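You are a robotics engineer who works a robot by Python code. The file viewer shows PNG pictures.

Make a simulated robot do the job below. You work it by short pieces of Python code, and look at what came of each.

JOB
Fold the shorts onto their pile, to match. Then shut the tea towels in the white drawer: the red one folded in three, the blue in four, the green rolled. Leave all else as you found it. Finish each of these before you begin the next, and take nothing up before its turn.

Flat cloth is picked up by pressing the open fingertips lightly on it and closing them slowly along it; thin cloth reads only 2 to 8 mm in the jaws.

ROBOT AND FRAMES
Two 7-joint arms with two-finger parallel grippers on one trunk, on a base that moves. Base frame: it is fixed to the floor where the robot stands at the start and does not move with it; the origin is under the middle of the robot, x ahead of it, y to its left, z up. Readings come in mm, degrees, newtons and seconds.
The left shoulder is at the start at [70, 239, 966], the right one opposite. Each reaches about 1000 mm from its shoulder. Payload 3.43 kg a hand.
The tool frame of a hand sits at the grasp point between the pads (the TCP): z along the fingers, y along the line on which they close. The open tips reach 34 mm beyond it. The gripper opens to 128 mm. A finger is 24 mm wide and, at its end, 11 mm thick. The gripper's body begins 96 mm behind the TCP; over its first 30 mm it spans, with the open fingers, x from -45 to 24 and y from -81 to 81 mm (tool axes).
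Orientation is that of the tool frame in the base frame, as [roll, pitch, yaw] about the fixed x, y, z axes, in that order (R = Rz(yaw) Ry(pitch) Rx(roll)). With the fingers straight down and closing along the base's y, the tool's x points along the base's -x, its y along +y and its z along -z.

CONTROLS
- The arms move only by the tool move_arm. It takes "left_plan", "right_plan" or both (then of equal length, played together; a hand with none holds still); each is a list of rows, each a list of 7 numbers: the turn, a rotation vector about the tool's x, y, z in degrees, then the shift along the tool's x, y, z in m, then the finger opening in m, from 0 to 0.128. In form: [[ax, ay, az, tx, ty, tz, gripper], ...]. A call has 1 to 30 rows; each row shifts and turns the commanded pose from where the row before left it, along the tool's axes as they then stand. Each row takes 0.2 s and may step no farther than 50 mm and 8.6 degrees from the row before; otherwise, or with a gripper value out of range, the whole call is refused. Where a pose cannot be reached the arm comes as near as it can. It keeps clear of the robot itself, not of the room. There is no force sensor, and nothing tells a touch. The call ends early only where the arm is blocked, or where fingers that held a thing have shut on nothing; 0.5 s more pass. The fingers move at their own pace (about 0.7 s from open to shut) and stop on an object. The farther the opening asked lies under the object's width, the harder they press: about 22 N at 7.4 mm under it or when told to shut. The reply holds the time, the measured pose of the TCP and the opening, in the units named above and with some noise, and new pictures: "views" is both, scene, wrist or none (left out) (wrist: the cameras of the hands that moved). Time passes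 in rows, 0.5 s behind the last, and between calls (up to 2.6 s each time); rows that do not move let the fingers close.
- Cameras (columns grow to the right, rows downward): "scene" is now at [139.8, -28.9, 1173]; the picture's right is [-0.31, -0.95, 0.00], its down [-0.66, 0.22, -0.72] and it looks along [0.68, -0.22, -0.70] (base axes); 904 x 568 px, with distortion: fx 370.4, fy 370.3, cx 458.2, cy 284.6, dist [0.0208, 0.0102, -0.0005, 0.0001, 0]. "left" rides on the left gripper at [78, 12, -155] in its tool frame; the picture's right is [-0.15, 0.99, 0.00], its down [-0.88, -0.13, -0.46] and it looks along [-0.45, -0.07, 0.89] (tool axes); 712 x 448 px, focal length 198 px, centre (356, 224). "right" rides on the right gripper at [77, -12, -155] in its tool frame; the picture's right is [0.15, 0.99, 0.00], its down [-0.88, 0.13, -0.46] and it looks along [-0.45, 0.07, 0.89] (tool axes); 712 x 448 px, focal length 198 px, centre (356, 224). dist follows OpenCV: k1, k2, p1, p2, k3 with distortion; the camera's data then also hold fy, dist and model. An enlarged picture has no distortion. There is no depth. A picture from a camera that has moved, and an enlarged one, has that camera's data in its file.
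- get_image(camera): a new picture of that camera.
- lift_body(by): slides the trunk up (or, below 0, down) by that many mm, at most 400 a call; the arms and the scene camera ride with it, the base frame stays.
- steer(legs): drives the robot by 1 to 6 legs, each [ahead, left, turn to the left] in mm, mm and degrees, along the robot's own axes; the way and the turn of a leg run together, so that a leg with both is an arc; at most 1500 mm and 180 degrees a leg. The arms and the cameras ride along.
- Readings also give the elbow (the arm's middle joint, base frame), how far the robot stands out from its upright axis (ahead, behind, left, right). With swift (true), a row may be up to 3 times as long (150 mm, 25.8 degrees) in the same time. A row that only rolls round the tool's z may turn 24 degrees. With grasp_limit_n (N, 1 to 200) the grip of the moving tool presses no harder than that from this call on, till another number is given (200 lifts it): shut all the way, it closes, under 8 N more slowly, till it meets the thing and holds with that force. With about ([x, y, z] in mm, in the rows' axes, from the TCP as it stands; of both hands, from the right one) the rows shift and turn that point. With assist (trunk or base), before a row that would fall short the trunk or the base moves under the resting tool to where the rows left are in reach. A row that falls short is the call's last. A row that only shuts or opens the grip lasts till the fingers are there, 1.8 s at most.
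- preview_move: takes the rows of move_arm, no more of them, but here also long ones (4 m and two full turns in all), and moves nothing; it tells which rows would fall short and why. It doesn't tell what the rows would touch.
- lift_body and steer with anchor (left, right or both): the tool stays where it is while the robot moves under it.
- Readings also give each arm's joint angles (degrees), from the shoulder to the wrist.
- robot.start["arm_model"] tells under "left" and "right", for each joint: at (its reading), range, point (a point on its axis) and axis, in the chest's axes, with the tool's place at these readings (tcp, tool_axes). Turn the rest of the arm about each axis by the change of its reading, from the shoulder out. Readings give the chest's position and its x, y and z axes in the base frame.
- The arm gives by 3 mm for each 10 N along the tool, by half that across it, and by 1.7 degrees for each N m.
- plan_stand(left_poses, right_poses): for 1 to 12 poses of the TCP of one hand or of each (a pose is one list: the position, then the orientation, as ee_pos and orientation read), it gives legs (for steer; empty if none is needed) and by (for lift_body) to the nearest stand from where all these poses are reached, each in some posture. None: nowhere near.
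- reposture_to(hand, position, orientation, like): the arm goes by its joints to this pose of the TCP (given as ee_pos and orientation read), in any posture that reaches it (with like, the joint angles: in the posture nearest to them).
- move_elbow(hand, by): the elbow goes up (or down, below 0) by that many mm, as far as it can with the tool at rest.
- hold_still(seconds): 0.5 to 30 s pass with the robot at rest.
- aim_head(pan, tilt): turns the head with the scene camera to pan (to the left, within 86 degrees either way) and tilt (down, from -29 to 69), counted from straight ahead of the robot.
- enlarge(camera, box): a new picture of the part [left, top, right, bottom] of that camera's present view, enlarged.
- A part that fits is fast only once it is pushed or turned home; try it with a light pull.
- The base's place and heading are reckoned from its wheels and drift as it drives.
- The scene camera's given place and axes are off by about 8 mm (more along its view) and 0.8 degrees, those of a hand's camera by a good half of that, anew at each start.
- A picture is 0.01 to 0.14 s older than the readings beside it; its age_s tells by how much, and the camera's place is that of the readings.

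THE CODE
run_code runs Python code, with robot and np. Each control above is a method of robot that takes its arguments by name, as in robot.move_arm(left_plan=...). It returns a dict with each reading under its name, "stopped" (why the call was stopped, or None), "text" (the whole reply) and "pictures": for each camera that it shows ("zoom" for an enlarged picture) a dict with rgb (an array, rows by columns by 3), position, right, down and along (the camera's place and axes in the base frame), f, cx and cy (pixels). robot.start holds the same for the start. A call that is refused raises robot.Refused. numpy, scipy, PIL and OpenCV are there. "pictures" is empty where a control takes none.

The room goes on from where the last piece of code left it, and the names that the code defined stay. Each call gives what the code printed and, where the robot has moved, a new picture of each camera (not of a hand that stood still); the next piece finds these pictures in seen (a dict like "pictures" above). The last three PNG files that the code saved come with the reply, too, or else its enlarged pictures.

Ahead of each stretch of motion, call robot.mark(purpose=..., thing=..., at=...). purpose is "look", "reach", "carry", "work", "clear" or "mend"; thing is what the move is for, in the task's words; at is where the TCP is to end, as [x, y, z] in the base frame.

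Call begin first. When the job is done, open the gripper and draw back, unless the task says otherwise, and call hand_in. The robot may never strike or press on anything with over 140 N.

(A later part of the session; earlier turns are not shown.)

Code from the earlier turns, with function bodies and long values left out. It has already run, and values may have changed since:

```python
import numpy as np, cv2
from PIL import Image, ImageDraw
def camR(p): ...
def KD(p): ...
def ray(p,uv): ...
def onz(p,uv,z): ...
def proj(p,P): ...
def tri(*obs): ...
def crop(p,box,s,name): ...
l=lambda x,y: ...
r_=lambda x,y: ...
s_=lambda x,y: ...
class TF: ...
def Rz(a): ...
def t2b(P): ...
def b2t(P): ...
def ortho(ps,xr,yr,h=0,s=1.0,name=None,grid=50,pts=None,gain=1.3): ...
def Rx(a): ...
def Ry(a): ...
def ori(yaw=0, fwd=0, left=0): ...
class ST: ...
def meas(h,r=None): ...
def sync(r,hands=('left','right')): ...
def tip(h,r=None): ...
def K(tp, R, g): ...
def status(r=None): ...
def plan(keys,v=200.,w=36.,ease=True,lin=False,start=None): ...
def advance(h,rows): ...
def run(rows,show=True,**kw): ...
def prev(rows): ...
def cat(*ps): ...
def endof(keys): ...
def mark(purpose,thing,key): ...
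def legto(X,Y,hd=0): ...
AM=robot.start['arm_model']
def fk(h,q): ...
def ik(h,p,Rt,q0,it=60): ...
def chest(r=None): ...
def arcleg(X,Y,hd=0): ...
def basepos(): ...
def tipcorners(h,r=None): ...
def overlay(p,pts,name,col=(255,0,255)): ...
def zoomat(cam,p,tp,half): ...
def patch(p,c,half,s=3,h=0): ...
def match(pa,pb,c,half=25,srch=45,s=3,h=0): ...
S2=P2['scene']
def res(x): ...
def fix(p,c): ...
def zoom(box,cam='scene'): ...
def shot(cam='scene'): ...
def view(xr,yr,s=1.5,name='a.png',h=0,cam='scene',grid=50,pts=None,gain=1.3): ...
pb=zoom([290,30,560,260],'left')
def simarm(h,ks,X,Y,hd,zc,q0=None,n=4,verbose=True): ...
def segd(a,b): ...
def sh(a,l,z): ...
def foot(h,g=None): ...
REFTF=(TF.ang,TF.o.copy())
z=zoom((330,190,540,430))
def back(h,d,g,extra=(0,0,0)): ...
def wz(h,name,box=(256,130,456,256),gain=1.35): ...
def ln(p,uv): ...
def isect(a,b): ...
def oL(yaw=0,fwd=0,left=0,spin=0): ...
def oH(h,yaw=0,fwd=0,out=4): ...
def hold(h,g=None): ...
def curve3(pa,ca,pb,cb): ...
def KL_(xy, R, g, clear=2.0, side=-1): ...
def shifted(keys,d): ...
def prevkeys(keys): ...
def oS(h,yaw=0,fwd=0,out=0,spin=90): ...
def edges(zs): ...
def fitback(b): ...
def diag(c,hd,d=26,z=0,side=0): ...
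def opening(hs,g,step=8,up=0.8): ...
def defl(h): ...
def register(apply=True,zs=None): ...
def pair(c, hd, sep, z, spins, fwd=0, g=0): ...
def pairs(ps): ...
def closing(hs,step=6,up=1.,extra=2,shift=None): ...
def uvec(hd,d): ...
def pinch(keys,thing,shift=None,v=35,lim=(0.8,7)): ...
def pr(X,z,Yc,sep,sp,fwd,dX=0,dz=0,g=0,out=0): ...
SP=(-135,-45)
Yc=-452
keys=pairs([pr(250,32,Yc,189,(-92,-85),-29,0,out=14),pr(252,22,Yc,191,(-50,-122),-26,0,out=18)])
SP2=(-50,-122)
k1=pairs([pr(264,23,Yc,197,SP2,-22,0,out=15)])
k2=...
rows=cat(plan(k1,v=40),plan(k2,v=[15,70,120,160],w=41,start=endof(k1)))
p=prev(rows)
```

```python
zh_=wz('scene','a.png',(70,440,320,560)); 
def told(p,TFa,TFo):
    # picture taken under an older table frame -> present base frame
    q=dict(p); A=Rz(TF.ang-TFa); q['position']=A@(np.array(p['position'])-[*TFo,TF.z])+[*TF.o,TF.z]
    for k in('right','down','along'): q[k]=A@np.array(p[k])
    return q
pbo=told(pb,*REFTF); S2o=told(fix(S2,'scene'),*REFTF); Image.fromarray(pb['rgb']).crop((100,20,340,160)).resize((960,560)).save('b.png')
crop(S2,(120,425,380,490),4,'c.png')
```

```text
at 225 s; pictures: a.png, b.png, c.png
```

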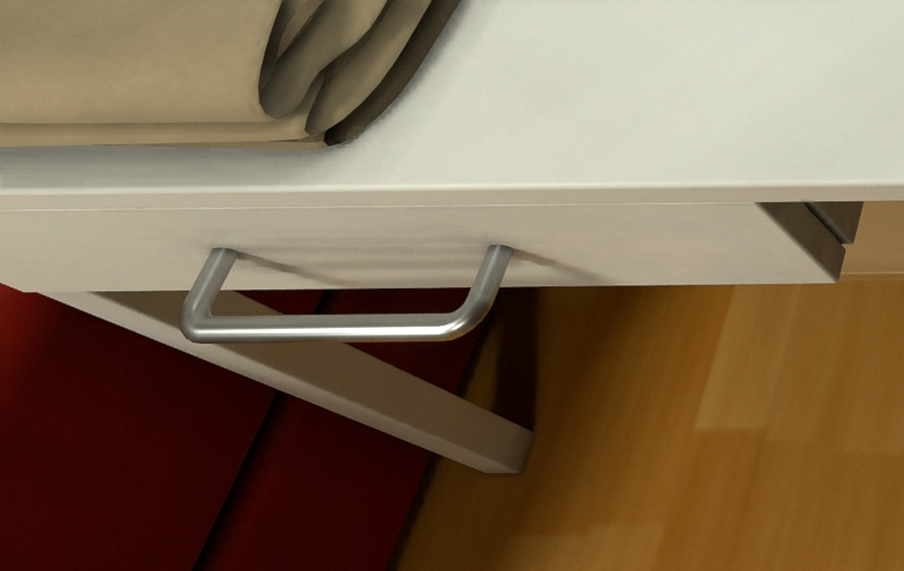

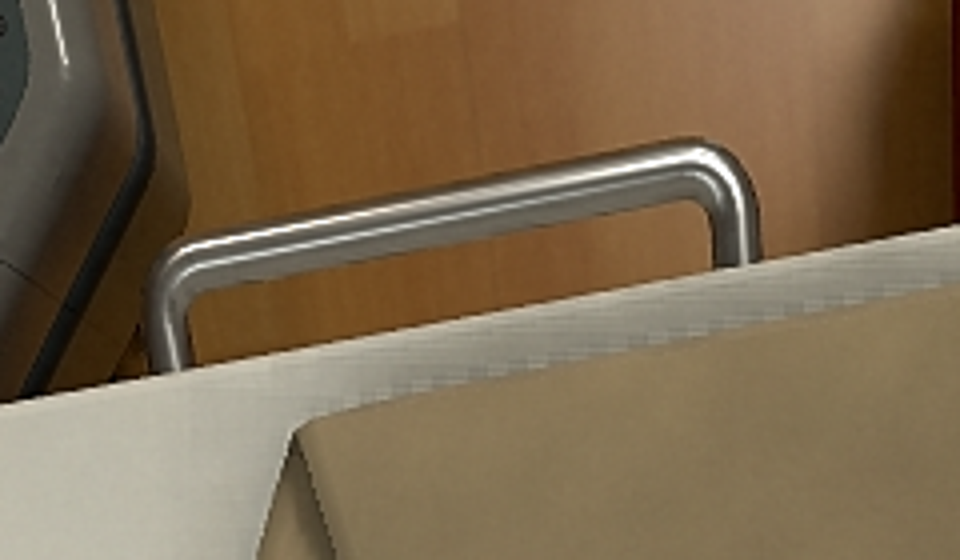

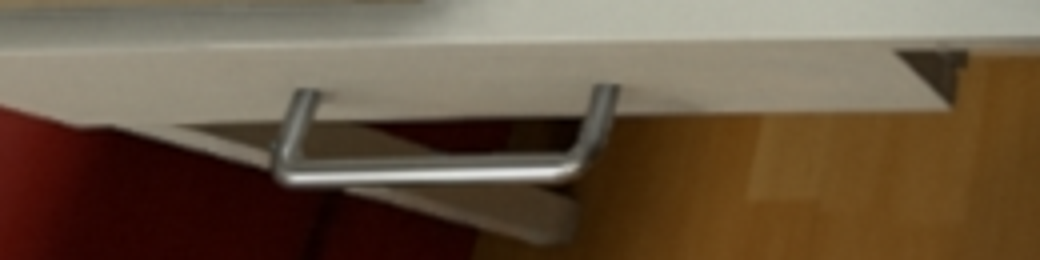

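```python
for a,b in [((195,325),(100+730/4,20+168/4)),((462,324),(100+178/4,20+272/4))]:
    X,e=tri((zh_,a),(pbo,b)); print(b2t(X),e)
def onx(p,uv,X):
    o,v=ln(p,uv); return o+v*(X-o[0])/v[0]
for uv in [(224,250),(500,247),(754,202),(838,283),(30,292)]: print(uv,onx(zh_,uv,2))
Rh=oL(25,45,0,-90)
simarm('left',[K([-90,60,-30],Rh,50),K([-25,75,-100],Rh,50),K([-360,75,-100],Rh,0)],*basepos()[0],0,1244,n=10);
Rh=oL(0,45,10,-90)
simarm('left',[K([-90,60,-30],Rh,50),K([-25,75,-100],Rh,50),K([-360,75,-100],Rh,0)],*basepos()[0],0,1244,n=10);
```

```text
[-33.3 126.6 -96.4] [1.7, 1.7]
[-34.1  -7.2 -94.6] [0.8, 0.8]
(224, 250) [  2.  129.9 -95.6]
(500, 247) [  2.  -10.6 -95.6]
(754, 202) [   2.  -162.2  -30.5]
(838, 283) [   2.  -163.2 -165.6]
(30, 292) [   2.   277.1 -165.4]
left tip [-90.  60. -30.] err 0 q [  52.   82. -138.  131.  -35.  -75.   48.] elb [-259.  199.  418.] wr [-263.  -21.  161.]
left tip [ -25.   75. -100.] err 0 q [  52.   72. -136.  117.  -29.  -69.   54.] elb [-199.  178.  375.] wr [-198.   -6.   91.]
left tip [-360.   75. -100.] err 0 q [  10.   63. -145.  109.  -53. -106.   79.] elb [-294.  150.  272.] wr [-533.   -6.   91.]
left tip [-90.  60. -30.] err 0 q [  53.   86. -141.  128.  -46.  -65.   37.] elb [-283.  204.  437.] wr [-278.   13.  158.]
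left tip [ -25.   75. -100.] err 0 q [  53.   75. -138.  114.  -41.  -62.   43.] elb [-214.  185.  387.] wr [-213.   28.   88.]
left tip [-360.   75. -100.] err 0 q [   9.   64. -145.  104.  -62. -103.   64.] elb [-301.  155.  282.] wr [-548.   28.   88.]
at 225 s; pictures: none, as the robot has not moved
```

```python
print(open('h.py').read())
status()
```

```text
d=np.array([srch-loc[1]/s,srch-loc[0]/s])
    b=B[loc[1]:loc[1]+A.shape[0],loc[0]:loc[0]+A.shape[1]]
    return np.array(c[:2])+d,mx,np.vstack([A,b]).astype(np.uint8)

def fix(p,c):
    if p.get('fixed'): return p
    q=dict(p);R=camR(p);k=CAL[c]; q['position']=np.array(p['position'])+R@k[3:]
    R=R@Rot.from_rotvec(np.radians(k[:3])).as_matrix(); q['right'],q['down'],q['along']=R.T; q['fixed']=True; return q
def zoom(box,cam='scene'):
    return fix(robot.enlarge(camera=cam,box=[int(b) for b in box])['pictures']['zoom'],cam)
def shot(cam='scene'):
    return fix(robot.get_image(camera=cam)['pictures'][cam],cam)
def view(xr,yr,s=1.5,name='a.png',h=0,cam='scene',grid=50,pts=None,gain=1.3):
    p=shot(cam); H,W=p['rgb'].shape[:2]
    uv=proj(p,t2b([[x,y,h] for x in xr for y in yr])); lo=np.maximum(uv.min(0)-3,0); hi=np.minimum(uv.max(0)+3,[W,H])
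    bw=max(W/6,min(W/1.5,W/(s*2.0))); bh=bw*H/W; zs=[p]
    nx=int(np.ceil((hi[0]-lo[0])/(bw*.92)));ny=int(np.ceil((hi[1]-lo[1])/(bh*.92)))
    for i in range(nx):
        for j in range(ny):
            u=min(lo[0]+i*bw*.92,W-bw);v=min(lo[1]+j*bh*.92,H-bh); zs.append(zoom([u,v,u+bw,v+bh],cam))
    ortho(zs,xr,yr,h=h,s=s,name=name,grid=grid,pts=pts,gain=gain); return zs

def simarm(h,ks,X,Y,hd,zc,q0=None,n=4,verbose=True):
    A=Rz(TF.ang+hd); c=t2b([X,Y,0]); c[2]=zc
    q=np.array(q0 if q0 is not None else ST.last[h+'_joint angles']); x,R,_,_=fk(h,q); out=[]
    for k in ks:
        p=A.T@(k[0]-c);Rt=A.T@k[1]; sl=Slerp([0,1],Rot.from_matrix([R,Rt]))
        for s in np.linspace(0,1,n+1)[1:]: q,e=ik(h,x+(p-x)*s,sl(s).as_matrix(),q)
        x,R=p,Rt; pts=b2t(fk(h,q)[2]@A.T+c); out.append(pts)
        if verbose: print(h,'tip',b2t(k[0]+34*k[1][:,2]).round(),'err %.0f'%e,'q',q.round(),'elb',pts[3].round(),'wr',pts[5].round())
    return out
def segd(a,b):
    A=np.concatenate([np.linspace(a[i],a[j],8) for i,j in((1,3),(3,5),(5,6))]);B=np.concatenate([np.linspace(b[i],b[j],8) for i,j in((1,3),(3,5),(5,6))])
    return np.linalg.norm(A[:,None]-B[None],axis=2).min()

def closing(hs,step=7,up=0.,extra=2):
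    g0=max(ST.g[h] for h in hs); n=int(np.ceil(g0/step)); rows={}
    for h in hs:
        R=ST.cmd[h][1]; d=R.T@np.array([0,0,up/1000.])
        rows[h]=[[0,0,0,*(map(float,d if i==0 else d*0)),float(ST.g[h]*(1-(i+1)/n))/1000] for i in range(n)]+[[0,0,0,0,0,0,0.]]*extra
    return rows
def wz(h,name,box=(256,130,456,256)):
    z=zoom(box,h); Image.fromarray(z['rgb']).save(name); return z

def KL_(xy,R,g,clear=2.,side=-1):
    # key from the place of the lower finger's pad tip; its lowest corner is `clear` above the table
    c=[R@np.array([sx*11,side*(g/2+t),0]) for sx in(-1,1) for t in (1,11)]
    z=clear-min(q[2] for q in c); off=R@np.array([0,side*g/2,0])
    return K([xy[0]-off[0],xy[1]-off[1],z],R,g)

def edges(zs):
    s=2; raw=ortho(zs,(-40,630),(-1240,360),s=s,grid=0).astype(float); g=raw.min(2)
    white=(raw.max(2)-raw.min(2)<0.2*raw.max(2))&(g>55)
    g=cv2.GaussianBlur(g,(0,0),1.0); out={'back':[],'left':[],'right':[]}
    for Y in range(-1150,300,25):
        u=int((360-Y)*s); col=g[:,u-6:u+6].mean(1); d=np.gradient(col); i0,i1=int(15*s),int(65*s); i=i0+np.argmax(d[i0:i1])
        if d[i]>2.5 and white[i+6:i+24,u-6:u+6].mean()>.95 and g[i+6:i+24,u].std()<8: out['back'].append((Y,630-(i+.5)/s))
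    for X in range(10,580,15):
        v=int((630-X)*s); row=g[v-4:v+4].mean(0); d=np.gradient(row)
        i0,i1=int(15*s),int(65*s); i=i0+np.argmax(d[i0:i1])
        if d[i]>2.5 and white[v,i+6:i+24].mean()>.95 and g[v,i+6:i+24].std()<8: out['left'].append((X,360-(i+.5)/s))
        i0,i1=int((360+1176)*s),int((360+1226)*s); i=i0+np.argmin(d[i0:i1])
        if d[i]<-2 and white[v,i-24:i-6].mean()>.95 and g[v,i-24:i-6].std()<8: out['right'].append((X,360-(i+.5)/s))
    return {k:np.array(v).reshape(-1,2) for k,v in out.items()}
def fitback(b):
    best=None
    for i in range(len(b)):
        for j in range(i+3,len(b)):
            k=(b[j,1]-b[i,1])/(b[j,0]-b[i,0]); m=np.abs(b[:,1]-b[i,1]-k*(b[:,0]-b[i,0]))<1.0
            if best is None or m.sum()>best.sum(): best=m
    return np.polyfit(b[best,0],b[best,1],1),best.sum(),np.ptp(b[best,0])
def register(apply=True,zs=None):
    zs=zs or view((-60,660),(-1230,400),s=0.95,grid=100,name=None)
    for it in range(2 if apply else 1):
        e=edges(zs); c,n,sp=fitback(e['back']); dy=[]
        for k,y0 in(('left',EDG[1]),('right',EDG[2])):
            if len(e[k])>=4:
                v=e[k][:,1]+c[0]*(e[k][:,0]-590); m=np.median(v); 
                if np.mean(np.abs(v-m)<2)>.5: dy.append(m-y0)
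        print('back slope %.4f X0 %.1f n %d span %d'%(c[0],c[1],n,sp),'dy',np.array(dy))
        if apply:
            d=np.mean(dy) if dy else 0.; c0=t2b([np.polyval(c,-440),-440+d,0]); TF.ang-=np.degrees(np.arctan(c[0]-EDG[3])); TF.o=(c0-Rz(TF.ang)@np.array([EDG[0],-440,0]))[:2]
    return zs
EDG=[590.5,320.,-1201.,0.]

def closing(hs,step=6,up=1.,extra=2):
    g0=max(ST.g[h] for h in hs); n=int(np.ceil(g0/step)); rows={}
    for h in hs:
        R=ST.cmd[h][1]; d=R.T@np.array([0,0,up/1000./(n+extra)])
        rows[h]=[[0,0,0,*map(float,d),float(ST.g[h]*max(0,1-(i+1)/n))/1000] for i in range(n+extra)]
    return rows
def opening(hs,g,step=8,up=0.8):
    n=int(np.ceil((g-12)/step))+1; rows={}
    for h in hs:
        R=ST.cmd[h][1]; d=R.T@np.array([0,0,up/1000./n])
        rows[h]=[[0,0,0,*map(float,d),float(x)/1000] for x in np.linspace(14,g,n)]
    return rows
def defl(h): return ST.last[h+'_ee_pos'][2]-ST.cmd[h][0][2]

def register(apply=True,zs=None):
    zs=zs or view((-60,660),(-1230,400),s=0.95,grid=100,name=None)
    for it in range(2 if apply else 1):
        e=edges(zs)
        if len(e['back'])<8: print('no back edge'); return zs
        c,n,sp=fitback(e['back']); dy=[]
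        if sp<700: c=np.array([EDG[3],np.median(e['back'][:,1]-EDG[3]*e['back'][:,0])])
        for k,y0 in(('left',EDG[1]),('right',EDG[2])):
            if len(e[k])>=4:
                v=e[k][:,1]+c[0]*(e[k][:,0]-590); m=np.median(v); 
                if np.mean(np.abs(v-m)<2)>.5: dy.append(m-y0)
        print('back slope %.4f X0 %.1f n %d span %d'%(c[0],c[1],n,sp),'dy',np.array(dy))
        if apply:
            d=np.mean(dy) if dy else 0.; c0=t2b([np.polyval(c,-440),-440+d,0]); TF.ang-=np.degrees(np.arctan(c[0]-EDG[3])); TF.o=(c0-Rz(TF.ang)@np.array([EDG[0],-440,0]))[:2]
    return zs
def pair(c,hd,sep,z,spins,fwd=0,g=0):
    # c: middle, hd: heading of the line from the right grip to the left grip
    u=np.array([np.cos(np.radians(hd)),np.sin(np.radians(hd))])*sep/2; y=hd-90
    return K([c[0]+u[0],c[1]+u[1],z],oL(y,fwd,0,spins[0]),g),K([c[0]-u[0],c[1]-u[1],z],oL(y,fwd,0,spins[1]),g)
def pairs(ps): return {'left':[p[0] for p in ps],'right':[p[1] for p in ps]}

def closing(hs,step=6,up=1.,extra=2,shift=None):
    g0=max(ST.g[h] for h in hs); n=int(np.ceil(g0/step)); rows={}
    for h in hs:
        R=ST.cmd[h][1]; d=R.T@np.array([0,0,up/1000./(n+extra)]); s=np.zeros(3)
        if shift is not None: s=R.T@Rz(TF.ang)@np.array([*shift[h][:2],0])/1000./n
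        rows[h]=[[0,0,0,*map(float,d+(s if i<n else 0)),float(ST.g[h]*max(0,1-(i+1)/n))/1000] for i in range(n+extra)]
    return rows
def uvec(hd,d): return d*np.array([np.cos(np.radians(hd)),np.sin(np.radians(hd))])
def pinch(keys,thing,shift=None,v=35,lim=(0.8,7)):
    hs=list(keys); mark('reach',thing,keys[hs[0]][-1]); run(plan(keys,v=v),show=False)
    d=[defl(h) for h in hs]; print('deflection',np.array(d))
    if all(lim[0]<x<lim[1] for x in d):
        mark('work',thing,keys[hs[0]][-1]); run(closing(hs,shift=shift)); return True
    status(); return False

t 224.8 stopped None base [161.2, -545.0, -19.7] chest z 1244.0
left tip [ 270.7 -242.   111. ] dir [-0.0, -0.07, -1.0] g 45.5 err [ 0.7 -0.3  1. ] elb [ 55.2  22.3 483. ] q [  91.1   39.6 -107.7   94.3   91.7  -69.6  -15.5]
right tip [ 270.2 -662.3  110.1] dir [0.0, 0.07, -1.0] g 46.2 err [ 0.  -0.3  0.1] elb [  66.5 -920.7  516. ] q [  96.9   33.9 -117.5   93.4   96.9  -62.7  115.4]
at 225 s; pictures: none, as the robot has not moved
```

```python
import inspect
s=open('h.py').read(); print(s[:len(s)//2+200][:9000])
p=shot('scene'); Image.fromarray(p['rgb']).save('s.png')
zs=view((-80,620),(-1220,340),s=0.9,name='a.png',grid=100)
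```

```text
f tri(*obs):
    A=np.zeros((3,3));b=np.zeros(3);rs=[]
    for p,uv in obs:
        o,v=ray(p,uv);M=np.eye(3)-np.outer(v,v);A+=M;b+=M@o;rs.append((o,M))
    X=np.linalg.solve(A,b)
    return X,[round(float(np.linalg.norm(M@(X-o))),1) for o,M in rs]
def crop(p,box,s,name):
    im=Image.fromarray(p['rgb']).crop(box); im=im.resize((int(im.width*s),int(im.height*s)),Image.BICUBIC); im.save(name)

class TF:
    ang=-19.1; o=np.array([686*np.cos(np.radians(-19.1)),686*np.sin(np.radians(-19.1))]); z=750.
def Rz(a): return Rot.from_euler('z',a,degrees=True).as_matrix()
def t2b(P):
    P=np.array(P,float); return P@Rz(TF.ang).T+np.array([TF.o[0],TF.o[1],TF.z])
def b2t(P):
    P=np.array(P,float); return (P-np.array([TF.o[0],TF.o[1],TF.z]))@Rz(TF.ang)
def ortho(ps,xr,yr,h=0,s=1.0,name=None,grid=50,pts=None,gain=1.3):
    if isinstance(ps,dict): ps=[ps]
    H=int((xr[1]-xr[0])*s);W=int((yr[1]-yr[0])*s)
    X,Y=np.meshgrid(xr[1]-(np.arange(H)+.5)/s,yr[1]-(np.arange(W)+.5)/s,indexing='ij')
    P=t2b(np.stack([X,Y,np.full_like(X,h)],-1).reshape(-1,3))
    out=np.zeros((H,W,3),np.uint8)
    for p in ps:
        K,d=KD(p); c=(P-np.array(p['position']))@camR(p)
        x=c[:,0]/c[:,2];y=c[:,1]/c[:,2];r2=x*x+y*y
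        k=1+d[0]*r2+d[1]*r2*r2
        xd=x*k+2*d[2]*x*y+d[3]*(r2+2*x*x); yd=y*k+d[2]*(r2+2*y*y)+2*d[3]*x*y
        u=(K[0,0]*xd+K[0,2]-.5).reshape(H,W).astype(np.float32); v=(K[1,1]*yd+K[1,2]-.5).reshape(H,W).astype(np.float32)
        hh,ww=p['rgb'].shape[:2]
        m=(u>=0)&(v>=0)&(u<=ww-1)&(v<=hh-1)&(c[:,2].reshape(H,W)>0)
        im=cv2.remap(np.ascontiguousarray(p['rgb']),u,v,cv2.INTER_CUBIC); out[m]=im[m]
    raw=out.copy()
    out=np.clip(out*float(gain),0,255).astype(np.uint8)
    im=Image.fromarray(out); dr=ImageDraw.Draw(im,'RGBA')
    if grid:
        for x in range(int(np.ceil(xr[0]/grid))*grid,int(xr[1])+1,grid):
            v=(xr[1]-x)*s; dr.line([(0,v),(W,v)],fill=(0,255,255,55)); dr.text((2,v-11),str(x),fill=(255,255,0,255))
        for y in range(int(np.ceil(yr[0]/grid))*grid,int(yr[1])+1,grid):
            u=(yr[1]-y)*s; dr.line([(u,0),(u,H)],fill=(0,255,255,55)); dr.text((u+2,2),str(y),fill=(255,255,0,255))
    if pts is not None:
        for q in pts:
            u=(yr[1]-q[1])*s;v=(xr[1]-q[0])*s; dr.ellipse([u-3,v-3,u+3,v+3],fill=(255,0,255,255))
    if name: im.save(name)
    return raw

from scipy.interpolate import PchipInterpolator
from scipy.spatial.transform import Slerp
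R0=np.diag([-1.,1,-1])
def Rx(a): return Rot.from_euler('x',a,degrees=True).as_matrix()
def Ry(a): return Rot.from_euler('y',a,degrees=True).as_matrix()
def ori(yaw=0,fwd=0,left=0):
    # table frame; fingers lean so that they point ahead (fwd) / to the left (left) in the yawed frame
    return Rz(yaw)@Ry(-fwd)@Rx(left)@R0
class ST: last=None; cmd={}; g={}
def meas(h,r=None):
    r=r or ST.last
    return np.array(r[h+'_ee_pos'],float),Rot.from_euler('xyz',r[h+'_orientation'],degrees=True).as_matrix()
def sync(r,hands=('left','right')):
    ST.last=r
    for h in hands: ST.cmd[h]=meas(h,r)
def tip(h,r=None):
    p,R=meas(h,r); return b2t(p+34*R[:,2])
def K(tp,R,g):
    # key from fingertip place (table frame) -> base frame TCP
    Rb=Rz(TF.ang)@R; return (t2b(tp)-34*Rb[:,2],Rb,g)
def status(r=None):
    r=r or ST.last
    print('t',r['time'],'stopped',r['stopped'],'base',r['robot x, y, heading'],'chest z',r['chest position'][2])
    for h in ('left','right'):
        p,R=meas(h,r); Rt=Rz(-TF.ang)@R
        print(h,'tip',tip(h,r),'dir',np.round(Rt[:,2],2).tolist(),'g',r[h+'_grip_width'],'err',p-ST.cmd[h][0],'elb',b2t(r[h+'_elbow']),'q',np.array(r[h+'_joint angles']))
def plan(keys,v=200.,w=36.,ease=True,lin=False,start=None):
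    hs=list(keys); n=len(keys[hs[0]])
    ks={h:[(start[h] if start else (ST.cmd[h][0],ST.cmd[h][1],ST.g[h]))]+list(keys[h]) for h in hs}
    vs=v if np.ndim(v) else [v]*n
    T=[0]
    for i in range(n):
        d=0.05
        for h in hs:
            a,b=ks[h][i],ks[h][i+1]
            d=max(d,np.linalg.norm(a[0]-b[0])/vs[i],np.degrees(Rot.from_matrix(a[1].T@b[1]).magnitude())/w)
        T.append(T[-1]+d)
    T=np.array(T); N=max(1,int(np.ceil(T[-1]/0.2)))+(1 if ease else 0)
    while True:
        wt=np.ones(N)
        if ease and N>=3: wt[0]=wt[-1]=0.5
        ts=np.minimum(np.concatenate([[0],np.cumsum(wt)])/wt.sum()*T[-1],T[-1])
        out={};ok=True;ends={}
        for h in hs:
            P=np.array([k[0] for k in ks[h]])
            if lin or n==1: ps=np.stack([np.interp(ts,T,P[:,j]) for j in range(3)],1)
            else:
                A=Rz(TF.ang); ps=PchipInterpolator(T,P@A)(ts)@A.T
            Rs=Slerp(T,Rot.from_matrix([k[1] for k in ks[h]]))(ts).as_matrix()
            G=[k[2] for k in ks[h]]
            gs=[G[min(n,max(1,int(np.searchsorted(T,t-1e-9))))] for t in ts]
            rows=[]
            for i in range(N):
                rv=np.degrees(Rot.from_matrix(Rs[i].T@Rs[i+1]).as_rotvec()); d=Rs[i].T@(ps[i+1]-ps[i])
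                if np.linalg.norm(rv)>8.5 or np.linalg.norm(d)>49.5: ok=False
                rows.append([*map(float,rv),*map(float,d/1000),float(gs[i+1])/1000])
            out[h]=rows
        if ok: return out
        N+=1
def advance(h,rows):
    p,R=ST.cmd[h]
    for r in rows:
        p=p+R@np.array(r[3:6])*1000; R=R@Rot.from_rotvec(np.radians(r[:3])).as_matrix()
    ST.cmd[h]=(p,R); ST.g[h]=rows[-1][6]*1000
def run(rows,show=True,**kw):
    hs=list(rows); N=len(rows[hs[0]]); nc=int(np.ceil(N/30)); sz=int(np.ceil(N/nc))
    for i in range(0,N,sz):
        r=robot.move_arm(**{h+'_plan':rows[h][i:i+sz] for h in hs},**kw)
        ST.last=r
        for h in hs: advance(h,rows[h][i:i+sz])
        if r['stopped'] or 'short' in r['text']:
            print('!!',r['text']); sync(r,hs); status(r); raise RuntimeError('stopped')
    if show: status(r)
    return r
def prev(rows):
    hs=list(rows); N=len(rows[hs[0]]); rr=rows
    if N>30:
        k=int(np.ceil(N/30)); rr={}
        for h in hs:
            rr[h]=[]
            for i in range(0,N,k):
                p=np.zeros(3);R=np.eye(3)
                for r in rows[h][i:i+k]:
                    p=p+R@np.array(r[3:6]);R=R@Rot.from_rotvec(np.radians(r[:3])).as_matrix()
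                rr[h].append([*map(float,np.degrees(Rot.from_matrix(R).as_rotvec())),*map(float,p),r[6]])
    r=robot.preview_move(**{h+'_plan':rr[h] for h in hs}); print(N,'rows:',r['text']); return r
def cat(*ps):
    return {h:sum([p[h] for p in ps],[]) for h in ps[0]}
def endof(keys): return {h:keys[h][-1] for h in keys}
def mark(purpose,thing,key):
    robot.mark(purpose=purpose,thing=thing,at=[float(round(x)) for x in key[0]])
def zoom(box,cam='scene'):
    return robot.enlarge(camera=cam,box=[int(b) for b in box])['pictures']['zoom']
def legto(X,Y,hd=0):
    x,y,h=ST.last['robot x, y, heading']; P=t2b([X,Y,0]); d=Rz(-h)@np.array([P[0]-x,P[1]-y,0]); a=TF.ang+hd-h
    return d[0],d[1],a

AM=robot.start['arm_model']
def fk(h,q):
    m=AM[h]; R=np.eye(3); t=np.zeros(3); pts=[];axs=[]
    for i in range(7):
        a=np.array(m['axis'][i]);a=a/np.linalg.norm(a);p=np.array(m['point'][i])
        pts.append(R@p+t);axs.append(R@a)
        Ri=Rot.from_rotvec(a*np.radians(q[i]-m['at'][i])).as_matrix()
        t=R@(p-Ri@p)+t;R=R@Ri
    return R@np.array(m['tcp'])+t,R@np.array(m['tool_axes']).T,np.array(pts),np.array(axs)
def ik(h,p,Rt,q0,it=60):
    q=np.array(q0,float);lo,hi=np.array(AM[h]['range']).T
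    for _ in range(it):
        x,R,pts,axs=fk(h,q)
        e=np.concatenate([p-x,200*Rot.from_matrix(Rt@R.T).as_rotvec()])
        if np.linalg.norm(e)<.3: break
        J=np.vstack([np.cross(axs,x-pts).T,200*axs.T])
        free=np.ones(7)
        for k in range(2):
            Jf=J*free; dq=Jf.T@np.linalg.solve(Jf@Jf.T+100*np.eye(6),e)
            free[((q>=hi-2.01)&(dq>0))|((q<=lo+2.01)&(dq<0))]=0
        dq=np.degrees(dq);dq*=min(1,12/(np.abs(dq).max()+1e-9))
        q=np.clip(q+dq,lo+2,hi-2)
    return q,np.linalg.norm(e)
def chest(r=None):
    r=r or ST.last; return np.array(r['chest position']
at 225 s; pictures: s.png, a.png
```

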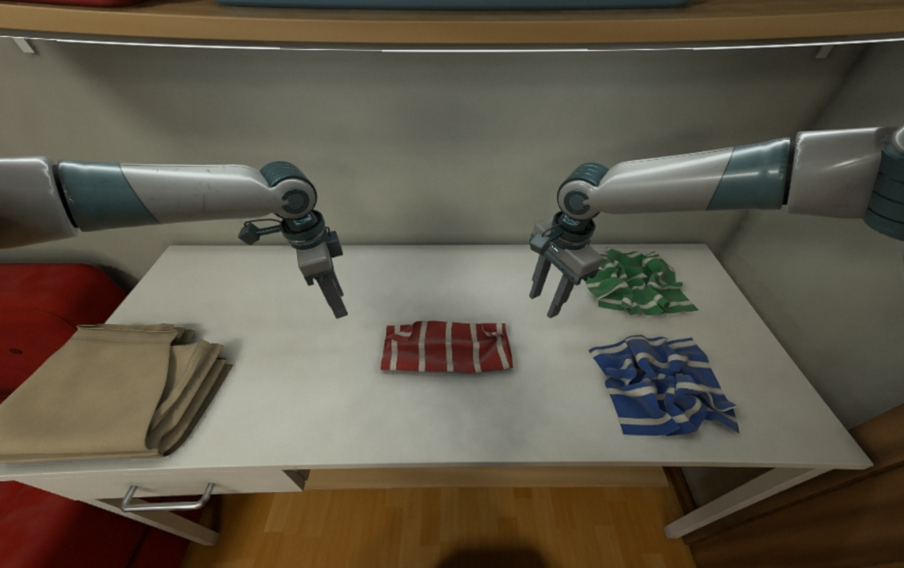

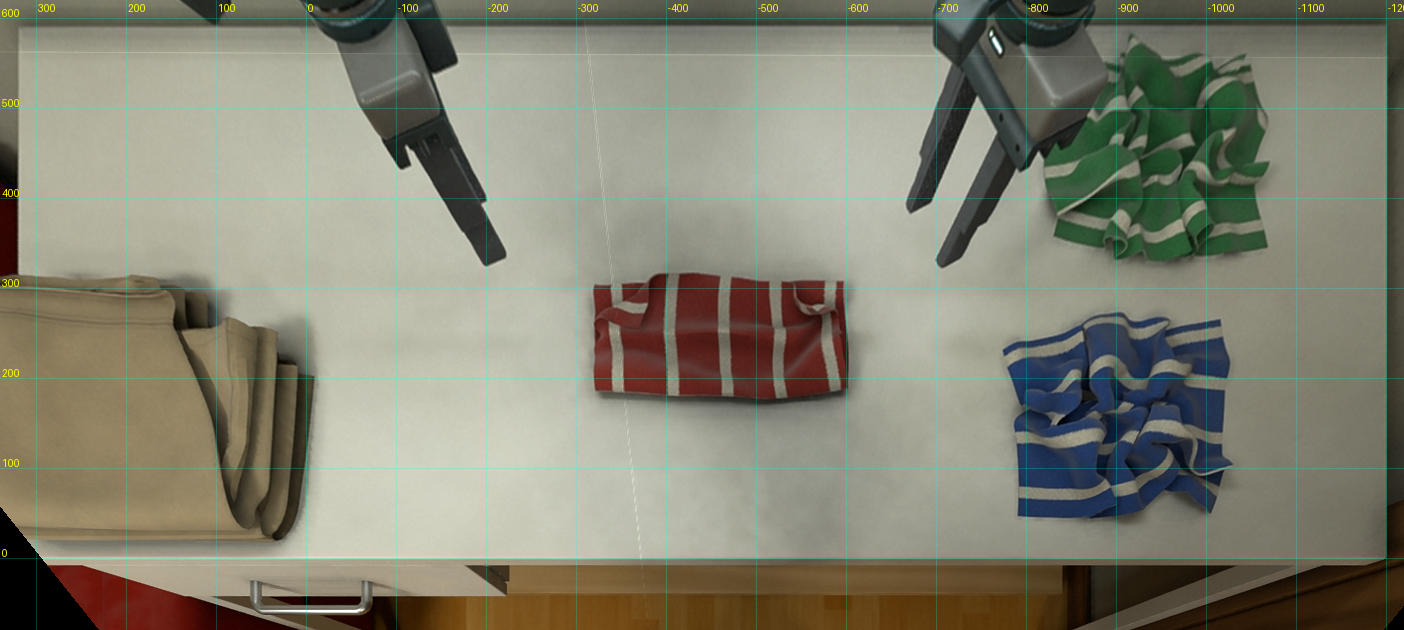

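```python
for Rh,nm in ((oL(0,45,10,-90),'a'),(oL(0,50,0,-90),'b'),(oL(0,45,0,-90),'c')):
    d=Rh[:,2]; bar=np.array([-34,62,-95.5]); tp=bar+14*d
    ks=[K([60,-150,130],oL(0,15,0,-85),36),K([-75,20,60],oL(0,35,5,-90),36),K(tp-75*d,Rh,36)]
    ks2=[K(tp,Rh,36),K(tp+[-180,0,0],Rh,0),K(tp+[-360,0,0],Rh,0)]
    print(nm,d.round(2),tp.round())
    simarm('left',ks+ks2,*basepos(),1244)
    prev(plan({'left':ks+ks2}))
z=zoom([80,440,330,568]); Image.fromarray(z['rgb']).save('z.png')
```

```text
a [ 0.7  0.2 -0.7] [ -24.   64. -105.]
Traceback (most recent call last):
  File "code105", line 6, in <module>
    simarm('left',ks+ks2,*basepos(),1244)
    ~~~~~~^^^^^^^^^^^^^^^^^^^^^^^^^^^^^^^
TypeError: simarm() missing 1 required positional argument: 'zc'
at 225 s; pictures: none, as the robot has not moved
```

```python
print(basepos())
np.set_printoptions(precision=2,suppress=True,linewidth=200)
for Rh,nm in ((oL(0,45,10,-90),'a'),(oL(0,50,0,-90),'b'),(oL(0,45,0,-90),'c')):
    d=Rh[:,2]; bar=np.array([-34,62,-95.5]); tp=bar+14*d
    ks=[K([60,-150,130],oL(0,15,0,-85),36),K([-75,20,60],oL(0,35,5,-90),36),K(tp-75*d,Rh,36)]
    ks2=[K(tp,Rh,36),K(tp+[-180,0,0],Rh,0),K(tp+[-360,0,0],Rh,0)]
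    print(nm,d.round(2),tp.round(),Rh[:,1])
    simarm('left',ks+ks2,-376,-462,-0.5,1244)
    prev(plan({'left':ks+ks2}))
z=zoom([80,440,330,568]); Image.fromarray(z['rgb']).save('z.png')
```

```text
(array([-372.7, -462.9]), np.float64(-0.45808043843793556))
a [ 0.7   0.17 -0.7 ] [ -24.   64. -105.] [0.71 0.   0.71]
left tip [  60. -150.  130.] err 1 q [  95.   67. -117.  142.   58.  -72.   -3.] elb [-109.  159.  487.] wr [  -8. -150.  391.]
left tip [-75.  20.  60.] err 9 q [ 26. 101. -95. 142. -20. -46.  15.] elb [-330.  204.  532.] wr [-229.    8.  275.]
left tip [-76.  51. -53.] err 0 q [  21.   84. -106.  125.  -44.  -64.   34.] elb [-284.  200.  410.] wr [-265.    5.  135.]
left tip [ -24.   64. -105.] err 0 q [  25.   78. -104.  114.  -40.  -57.   35.] elb [-259.  189.  371.] wr [-212.   18.   83.]
left tip [-204.   64. -105.] err 0 q [   7.   77. -113.  114.  -59.  -76.   49.] elb [-300.  188.  360.] wr [-392.   18.   83.]
left tip [-384.   64. -105.] err 0 q [ -11.   67. -120.  102.  -68.  -96.   60.] elb [-356.  162.  300.] wr [-572.   18.   83.]
29 rows: left hand would fall short: row 8, 9, 10, 11, 12, 13, 14, 15, 16, 21, 22, 23, 24, 25, 26, 27, 28, 29 (row 8: joint 4 at its end (1 is at the shoulder); short by 38.0 mm and 4.0 degrees; another posture of the arm reaches the last pose; with assist the robot looks for a place from which the rows are in reach)
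b [ 0.77  0.   -0.64] [ -23.   62. -104.] [0.64 0.   0.77]
left tip [  60. -150.  130.] err 1 q [  95.   67. -117.  142.   58.  -72.   -3.] elb [-109.  159.  487.] wr [  -8. -150.  391.]
left tip [-75.  20.  60.] err 9 q [ 26. 101. -95. 142. -20. -46.  15.] elb [-330.  204.  532.] wr [-229.    8.  275.]
left tip [-81.  62. -56.] err 0 q [  22.   86. -111.  116.  -65.  -56.   53.] elb [-291.  203.  425.] wr [-288.   62.  117.]
left tip [ -23.   62. -104.] err 0 q [  26.   79. -108.  107.  -60.  -51.   53.] elb [-264.  192.  380.] wr [-230.   62.   69.]
left tip [-203.   62. -104.] err 0 q [   9.   77. -118.  106.  -74.  -74.   61.] elb [-300.  189.  362.] wr [-410.   62.   69.]
left tip [-383.   62. -104.] err 0 q [ -10.   66. -124.   93.  -78.  -97.   68.] elb [-357.  159.  294.] wr [-590.   62.   69.]
29 rows: left hand would fall short: row 7, 8, 9, 10, 11, 12, 13, 14, 15, 16, 17, 21, 22, 23, 24, 25, 26, 27, 28, 29 (row 7: joint 4 at its end (1 is at the shoulder); short by 5.0 mm and 1.0 degrees; another posture of the arm reaches the last pose; with assist the robot looks for a place from which the rows are in reach)
c [ 0.71  0.   -0.71] [ -24.   62. -105.] [0.71 0.   0.71]
left tip [  60. -150.  130.] err 1 q [  95.   67. -117.  142.   58.  -72.   -3.] elb [-109.  159.  487.] wr [  -8. -150.  391.]
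left tip [-75.  20.  60.] err 9 q [ 26. 101. -95. 142. -20. -46.  15.] elb [-330.  204.  532.] wr [-229.    8.  275.]
left tip [-77.  62. -52.] err 0 q [  24.   89. -108.  119.  -58.  -49.   47.] elb [-296.  205.  444.] wr [-268.   62.  139.]
left tip [ -24.   62. -105.] err 0 q [  26.   81. -106.  110.  -53.  -45.   47.] elb [-267.  195.  392.] wr [-215.   62.   85.]
left tip [-204.   62. -105.] err 0 q [  10.   80. -116.  110.  -71.  -67.   59.] elb [-300.  194.  382.] wr [-395.   62.   85.]
left tip [-384.   62. -105.] err 0 q [  -9.   69. -124.   97.  -78.  -91.   66.] elb [-349.  169.  313.] wr [-575.   62.   85.]
29 rows: left hand would fall short: row 7, 8, 9, 10, 11, 12, 13, 14, 22, 23, 24, 25, 26, 27, 28, 29 (row 7: joint 4 at its end (1 is at the shoulder); short by 4.0 mm and 0.0 degrees; another posture of the arm reaches the last pose; with assist the robot looks for a place from which the rows are in reach)
at 225 s; pictures: scene, z.png
```

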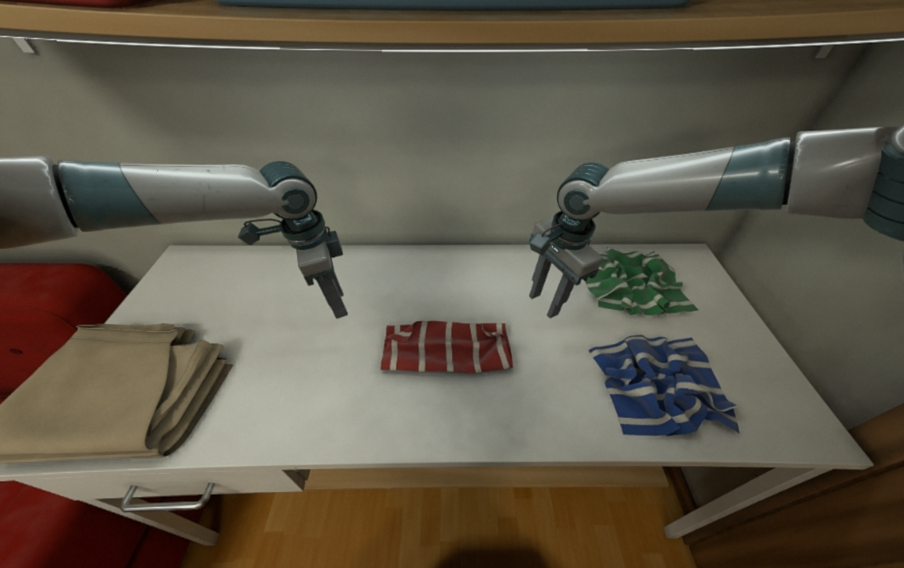

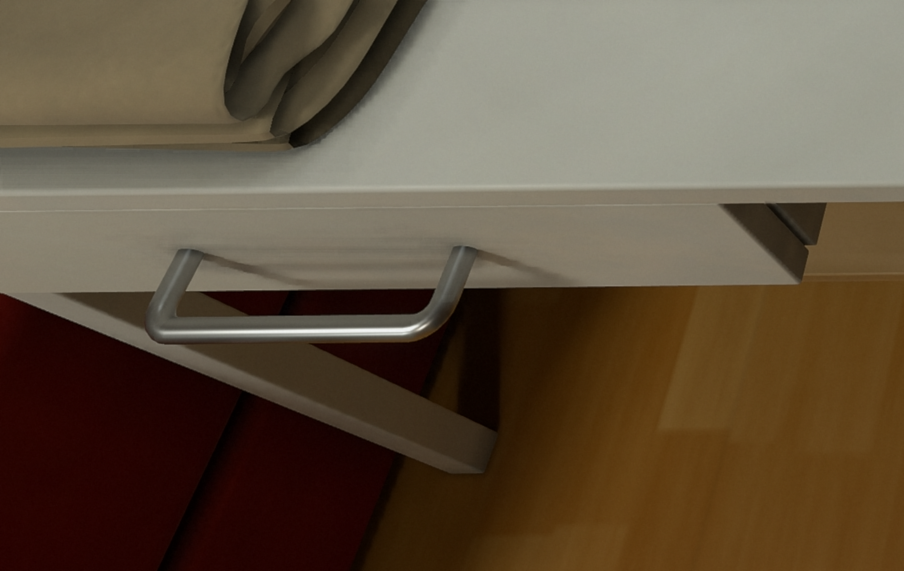

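```python
print(np.array(AM['left']['range']))
bar=np.array([-34,62,-95.5])
for a in ((0,45,10),(0,35,0),(0,35,10),(20,45,0),(0,45,20),(0,55,15)):
    Rh=oL(*a,-90); d=Rh[:,2]; tp=bar+14*d
    ks=[K([140,-90,135],oL(0,10,0,-80),36),K([-10,50,85],oL(0,25,0,-90),36),K(tp-75*d,Rh,36)]
    ks2=[K(tp,Rh,36),K(tp+[-180,0,0],Rh,0),K(tp+[-360,0,0],Rh,0)]
    print(a,d.round(2),tp.round(),Rh[:,1])
    prev(plan({'left':ks+ks2}))
```

```text
[[ -66.  170.]
 [ -23.  147.]
 [-147.  147.]
 [   2.  144.]
 [-164.  164.]
 [-115.  115.]
 [-172.  172.]]
(0, 45, 10) [ 0.7   0.17 -0.7 ] [ -24.   64. -105.] [0.71 0.   0.71]
28 rows: every row is in reach
(0, 35, 0) [ 0.57  0.   -0.82] [ -26.   62. -107.] [0.82 0.   0.57]
28 rows: every row is in reach
(0, 35, 10) [ 0.56  0.17 -0.81] [ -26.   64. -107.] [0.82 0.   0.57]
28 rows: every row is in reach
(20, 45, 0) [ 0.66  0.24 -0.71] [ -25.   65. -105.] [0.66 0.24 0.71]
28 rows: every row is in reach
(0, 45, 20) [ 0.66  0.34 -0.66] [ -25.   67. -105.] [0.71 0.   0.71]
29 rows: every row is in reach
(0, 55, 15) [ 0.79  0.26 -0.55] [ -23.   66. -103.] [0.57 0.   0.82]
29 rows: every row is in reach
at 225 s; pictures: scene
```

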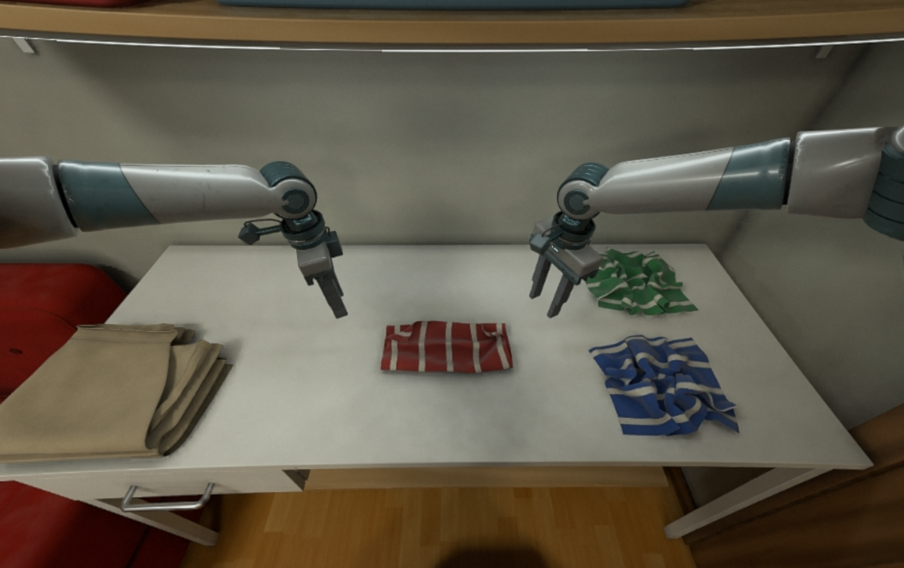

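```python
Rh=oL(0,45,10,-90); dh=Rh[:,2]; tp=bar+14*dh
ks=[K([140,-90,140],oL(0,10,0,-80),36),K([-15,50,95],oL(0,25,0,-90),36),K(tp-70*dh,Rh,36)]
rows=plan({'left':ks}); r=prev(rows)
if 'every row' in r['text']:
    mark('reach','white drawer handle',ks[-1]); run(rows)
    pw=shot('left'); Image.fromarray(pw['rgb']).save('w.png')
    pz=zoom([200,60,560,290],'left'); Image.fromarray(pz['rgb']).save('z.png')
    ps=zoom([80,400,330,557]); Image.fromarray(ps['rgb']).save('s.png')
```

```text
16 rows: every row is in reach
t 229.1 stopped None base [161.2, -545.0, -19.7] chest z 1243.7
left tip [-73.18  52.64 -56.71] dir [0.7, 0.17, -0.69] g 35.7 err [-0.11  0.39 -0.27] elb [-235.09  195.26  410.  ] q [  53.4   80.2 -143.8  124.4  -45.4  -69.6   40.7]
right tip [ 269.38 -661.34  110.88] dir [0.0, 0.07, -1.0] g 46.2 err [-0.37  0.86  0.88] elb [  67.47 -920.35  515.  ] q [  96.8   33.8 -117.4   93.    97.2  -62.8  115.2]
at 229 s; pictures: scene, left, w.png, z.png, s.png
```

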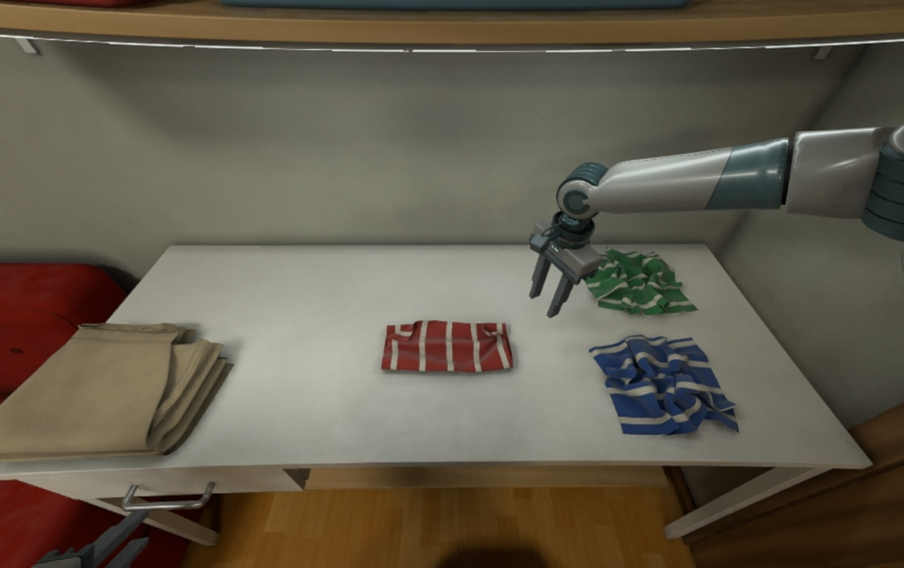

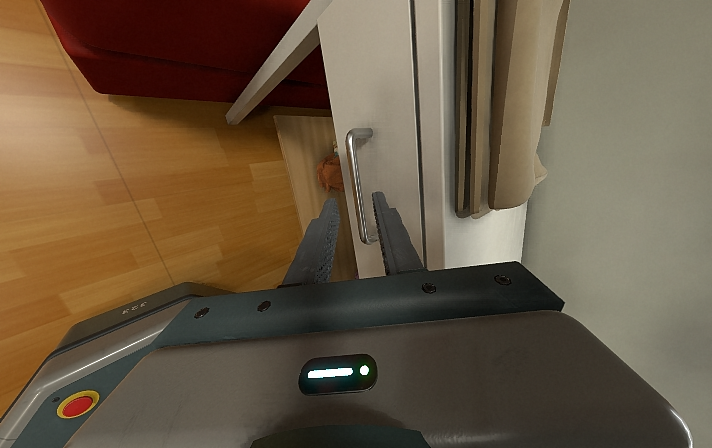

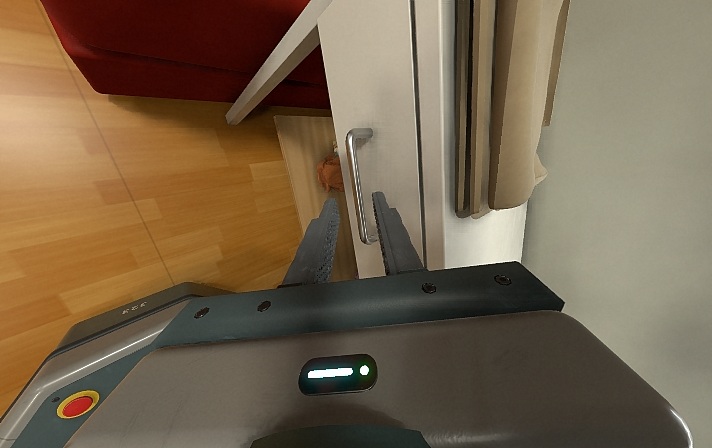

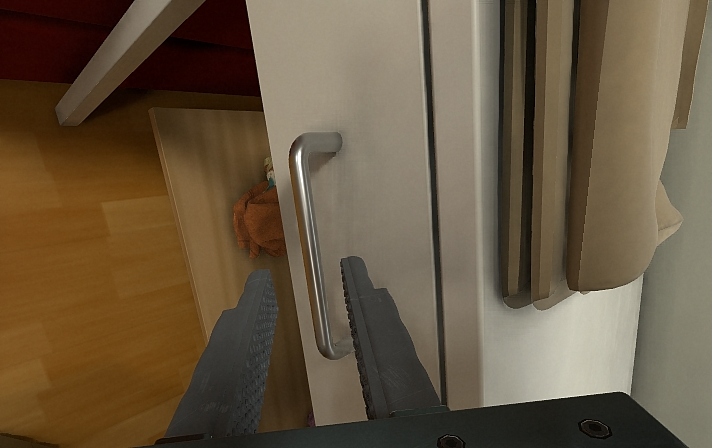

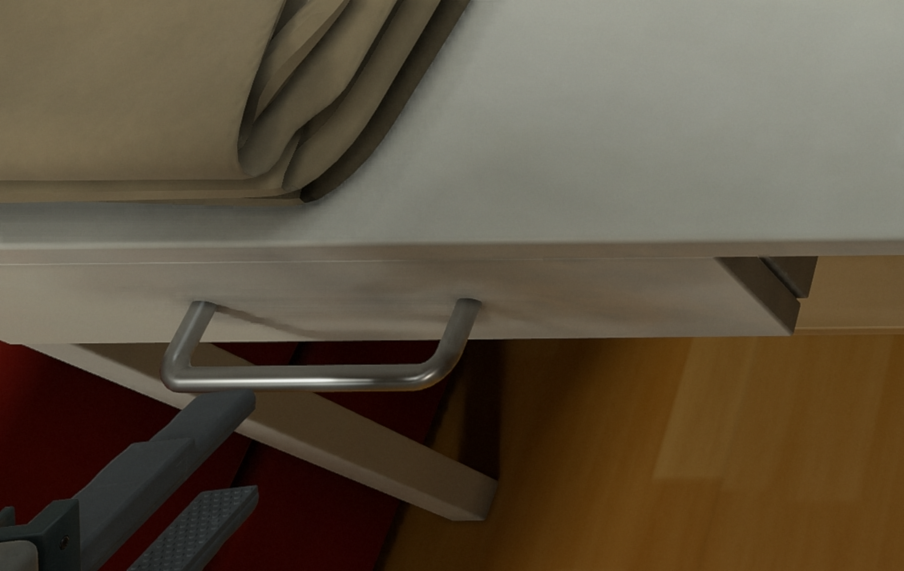

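```python
for a,b in (((299,147),(175,378)),((336,142),(203,307)),((327,351),(428,377)),((350,346),(468,304))):
    X,e=tri((pz,a),(ps,b)); print(b2t(X),e)
```

```text
[-33.39 123.37 -92.13] [1.7, 1.7]
[ -0.99 125.91 -90.33] [0.8, 0.8]
[-35.13  -8.1  -90.32] [0.8, 0.8]
[ -3.1  -14.43 -93.72] [3.1, 3.1]
at 229 s; pictures: none, as the robot has not moved
```

```python
bar=np.array([-34.3,59,-92.8]); tp=bar+14*dh
k=K(tp,Rh,32); mark('reach','white drawer handle',k)
rows=cat(plan({'left':[k]},v=90),{'left':[[0,0,0,0,0,0,0.]]})
run(rows)
z=wz('left','w.png',(236,120,476,271))
g=ST.last['left_grip_width']
if 6<g<16:
    k2=K(tp+[-240,0,0],Rh,0); mark('work','white drawer',k2)
    rows=plan({'left':[K(tp+[-25,0,0],Rh,0),k2]},v=[50,140]); prev(rows); run(rows)
```

```text
t 230.9 stopped None base [161.2, -545.0, -19.7] chest z 1243.9
left tip [ -23.98   62.05 -102.26] dir [0.7, 0.17, -0.7] g 11.5 err [0.73 0.41 0.27] elb [-224.52  186.24  378.  ] q [  40.9   76.4 -124.8  115.1  -41.   -62.1   40. ]
right tip [ 269.63 -661.46  110.58] dir [0.0, 0.07, -1.0] g 46.2 err [-0.17  0.66  0.58] elb [  67.14 -919.41  515.  ] q [  96.8   33.7 -117.4   93.    97.2  -62.8  115.2]
12 rows: every row is in reach
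t 233.9 stopped None base [161.2, -545.0, -19.7] chest z 1243.5
left tip [-255.47   62.43 -101.45] dir [0.71, 0.17, -0.68] g 11.9 err [ 8.52 -1.79  0.67] elb [-296.22  179.22  337.  ] q [   5.7   73.5 -122.8  111.1  -64.2  -86.5   54.5]
right tip [ 270.1  -661.3   110.18] dir [0.0, 0.07, -1.0] g 46.2 err [0.33 0.66 0.18] elb [  67.14 -919.41  515.  ] q [  96.8   33.7 -117.4   93.    97.2  -62.8  115.2]
at 234 s; pictures: scene, left, w.png
```

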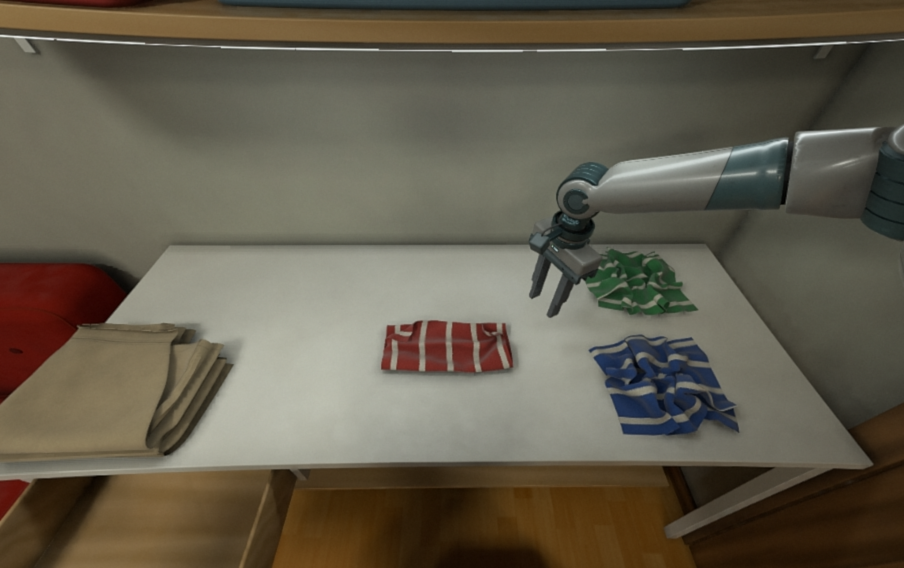

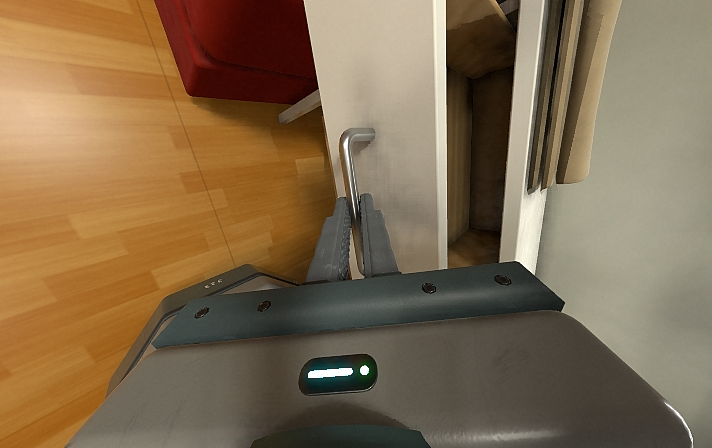

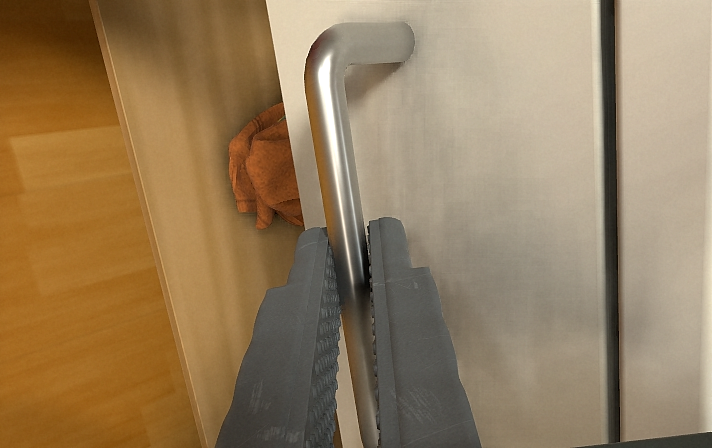

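```python
pz=zoom([340,0,660,280],'left'); Image.fromarray(np.clip(pz['rgb']*1.8,0,255).astype(np.uint8)).save('z.png')
ps=zoom([0,420,340,568]); Image.fromarray(np.clip(ps['rgb']*1.6,0,255).astype(np.uint8)).save('s.png'); print(pz['rgb'].shape,ps['rgb'].shape)
```

```text
(448, 712, 3) (571, 904, 3)
at 234 s; pictures: z.png, s.png
```

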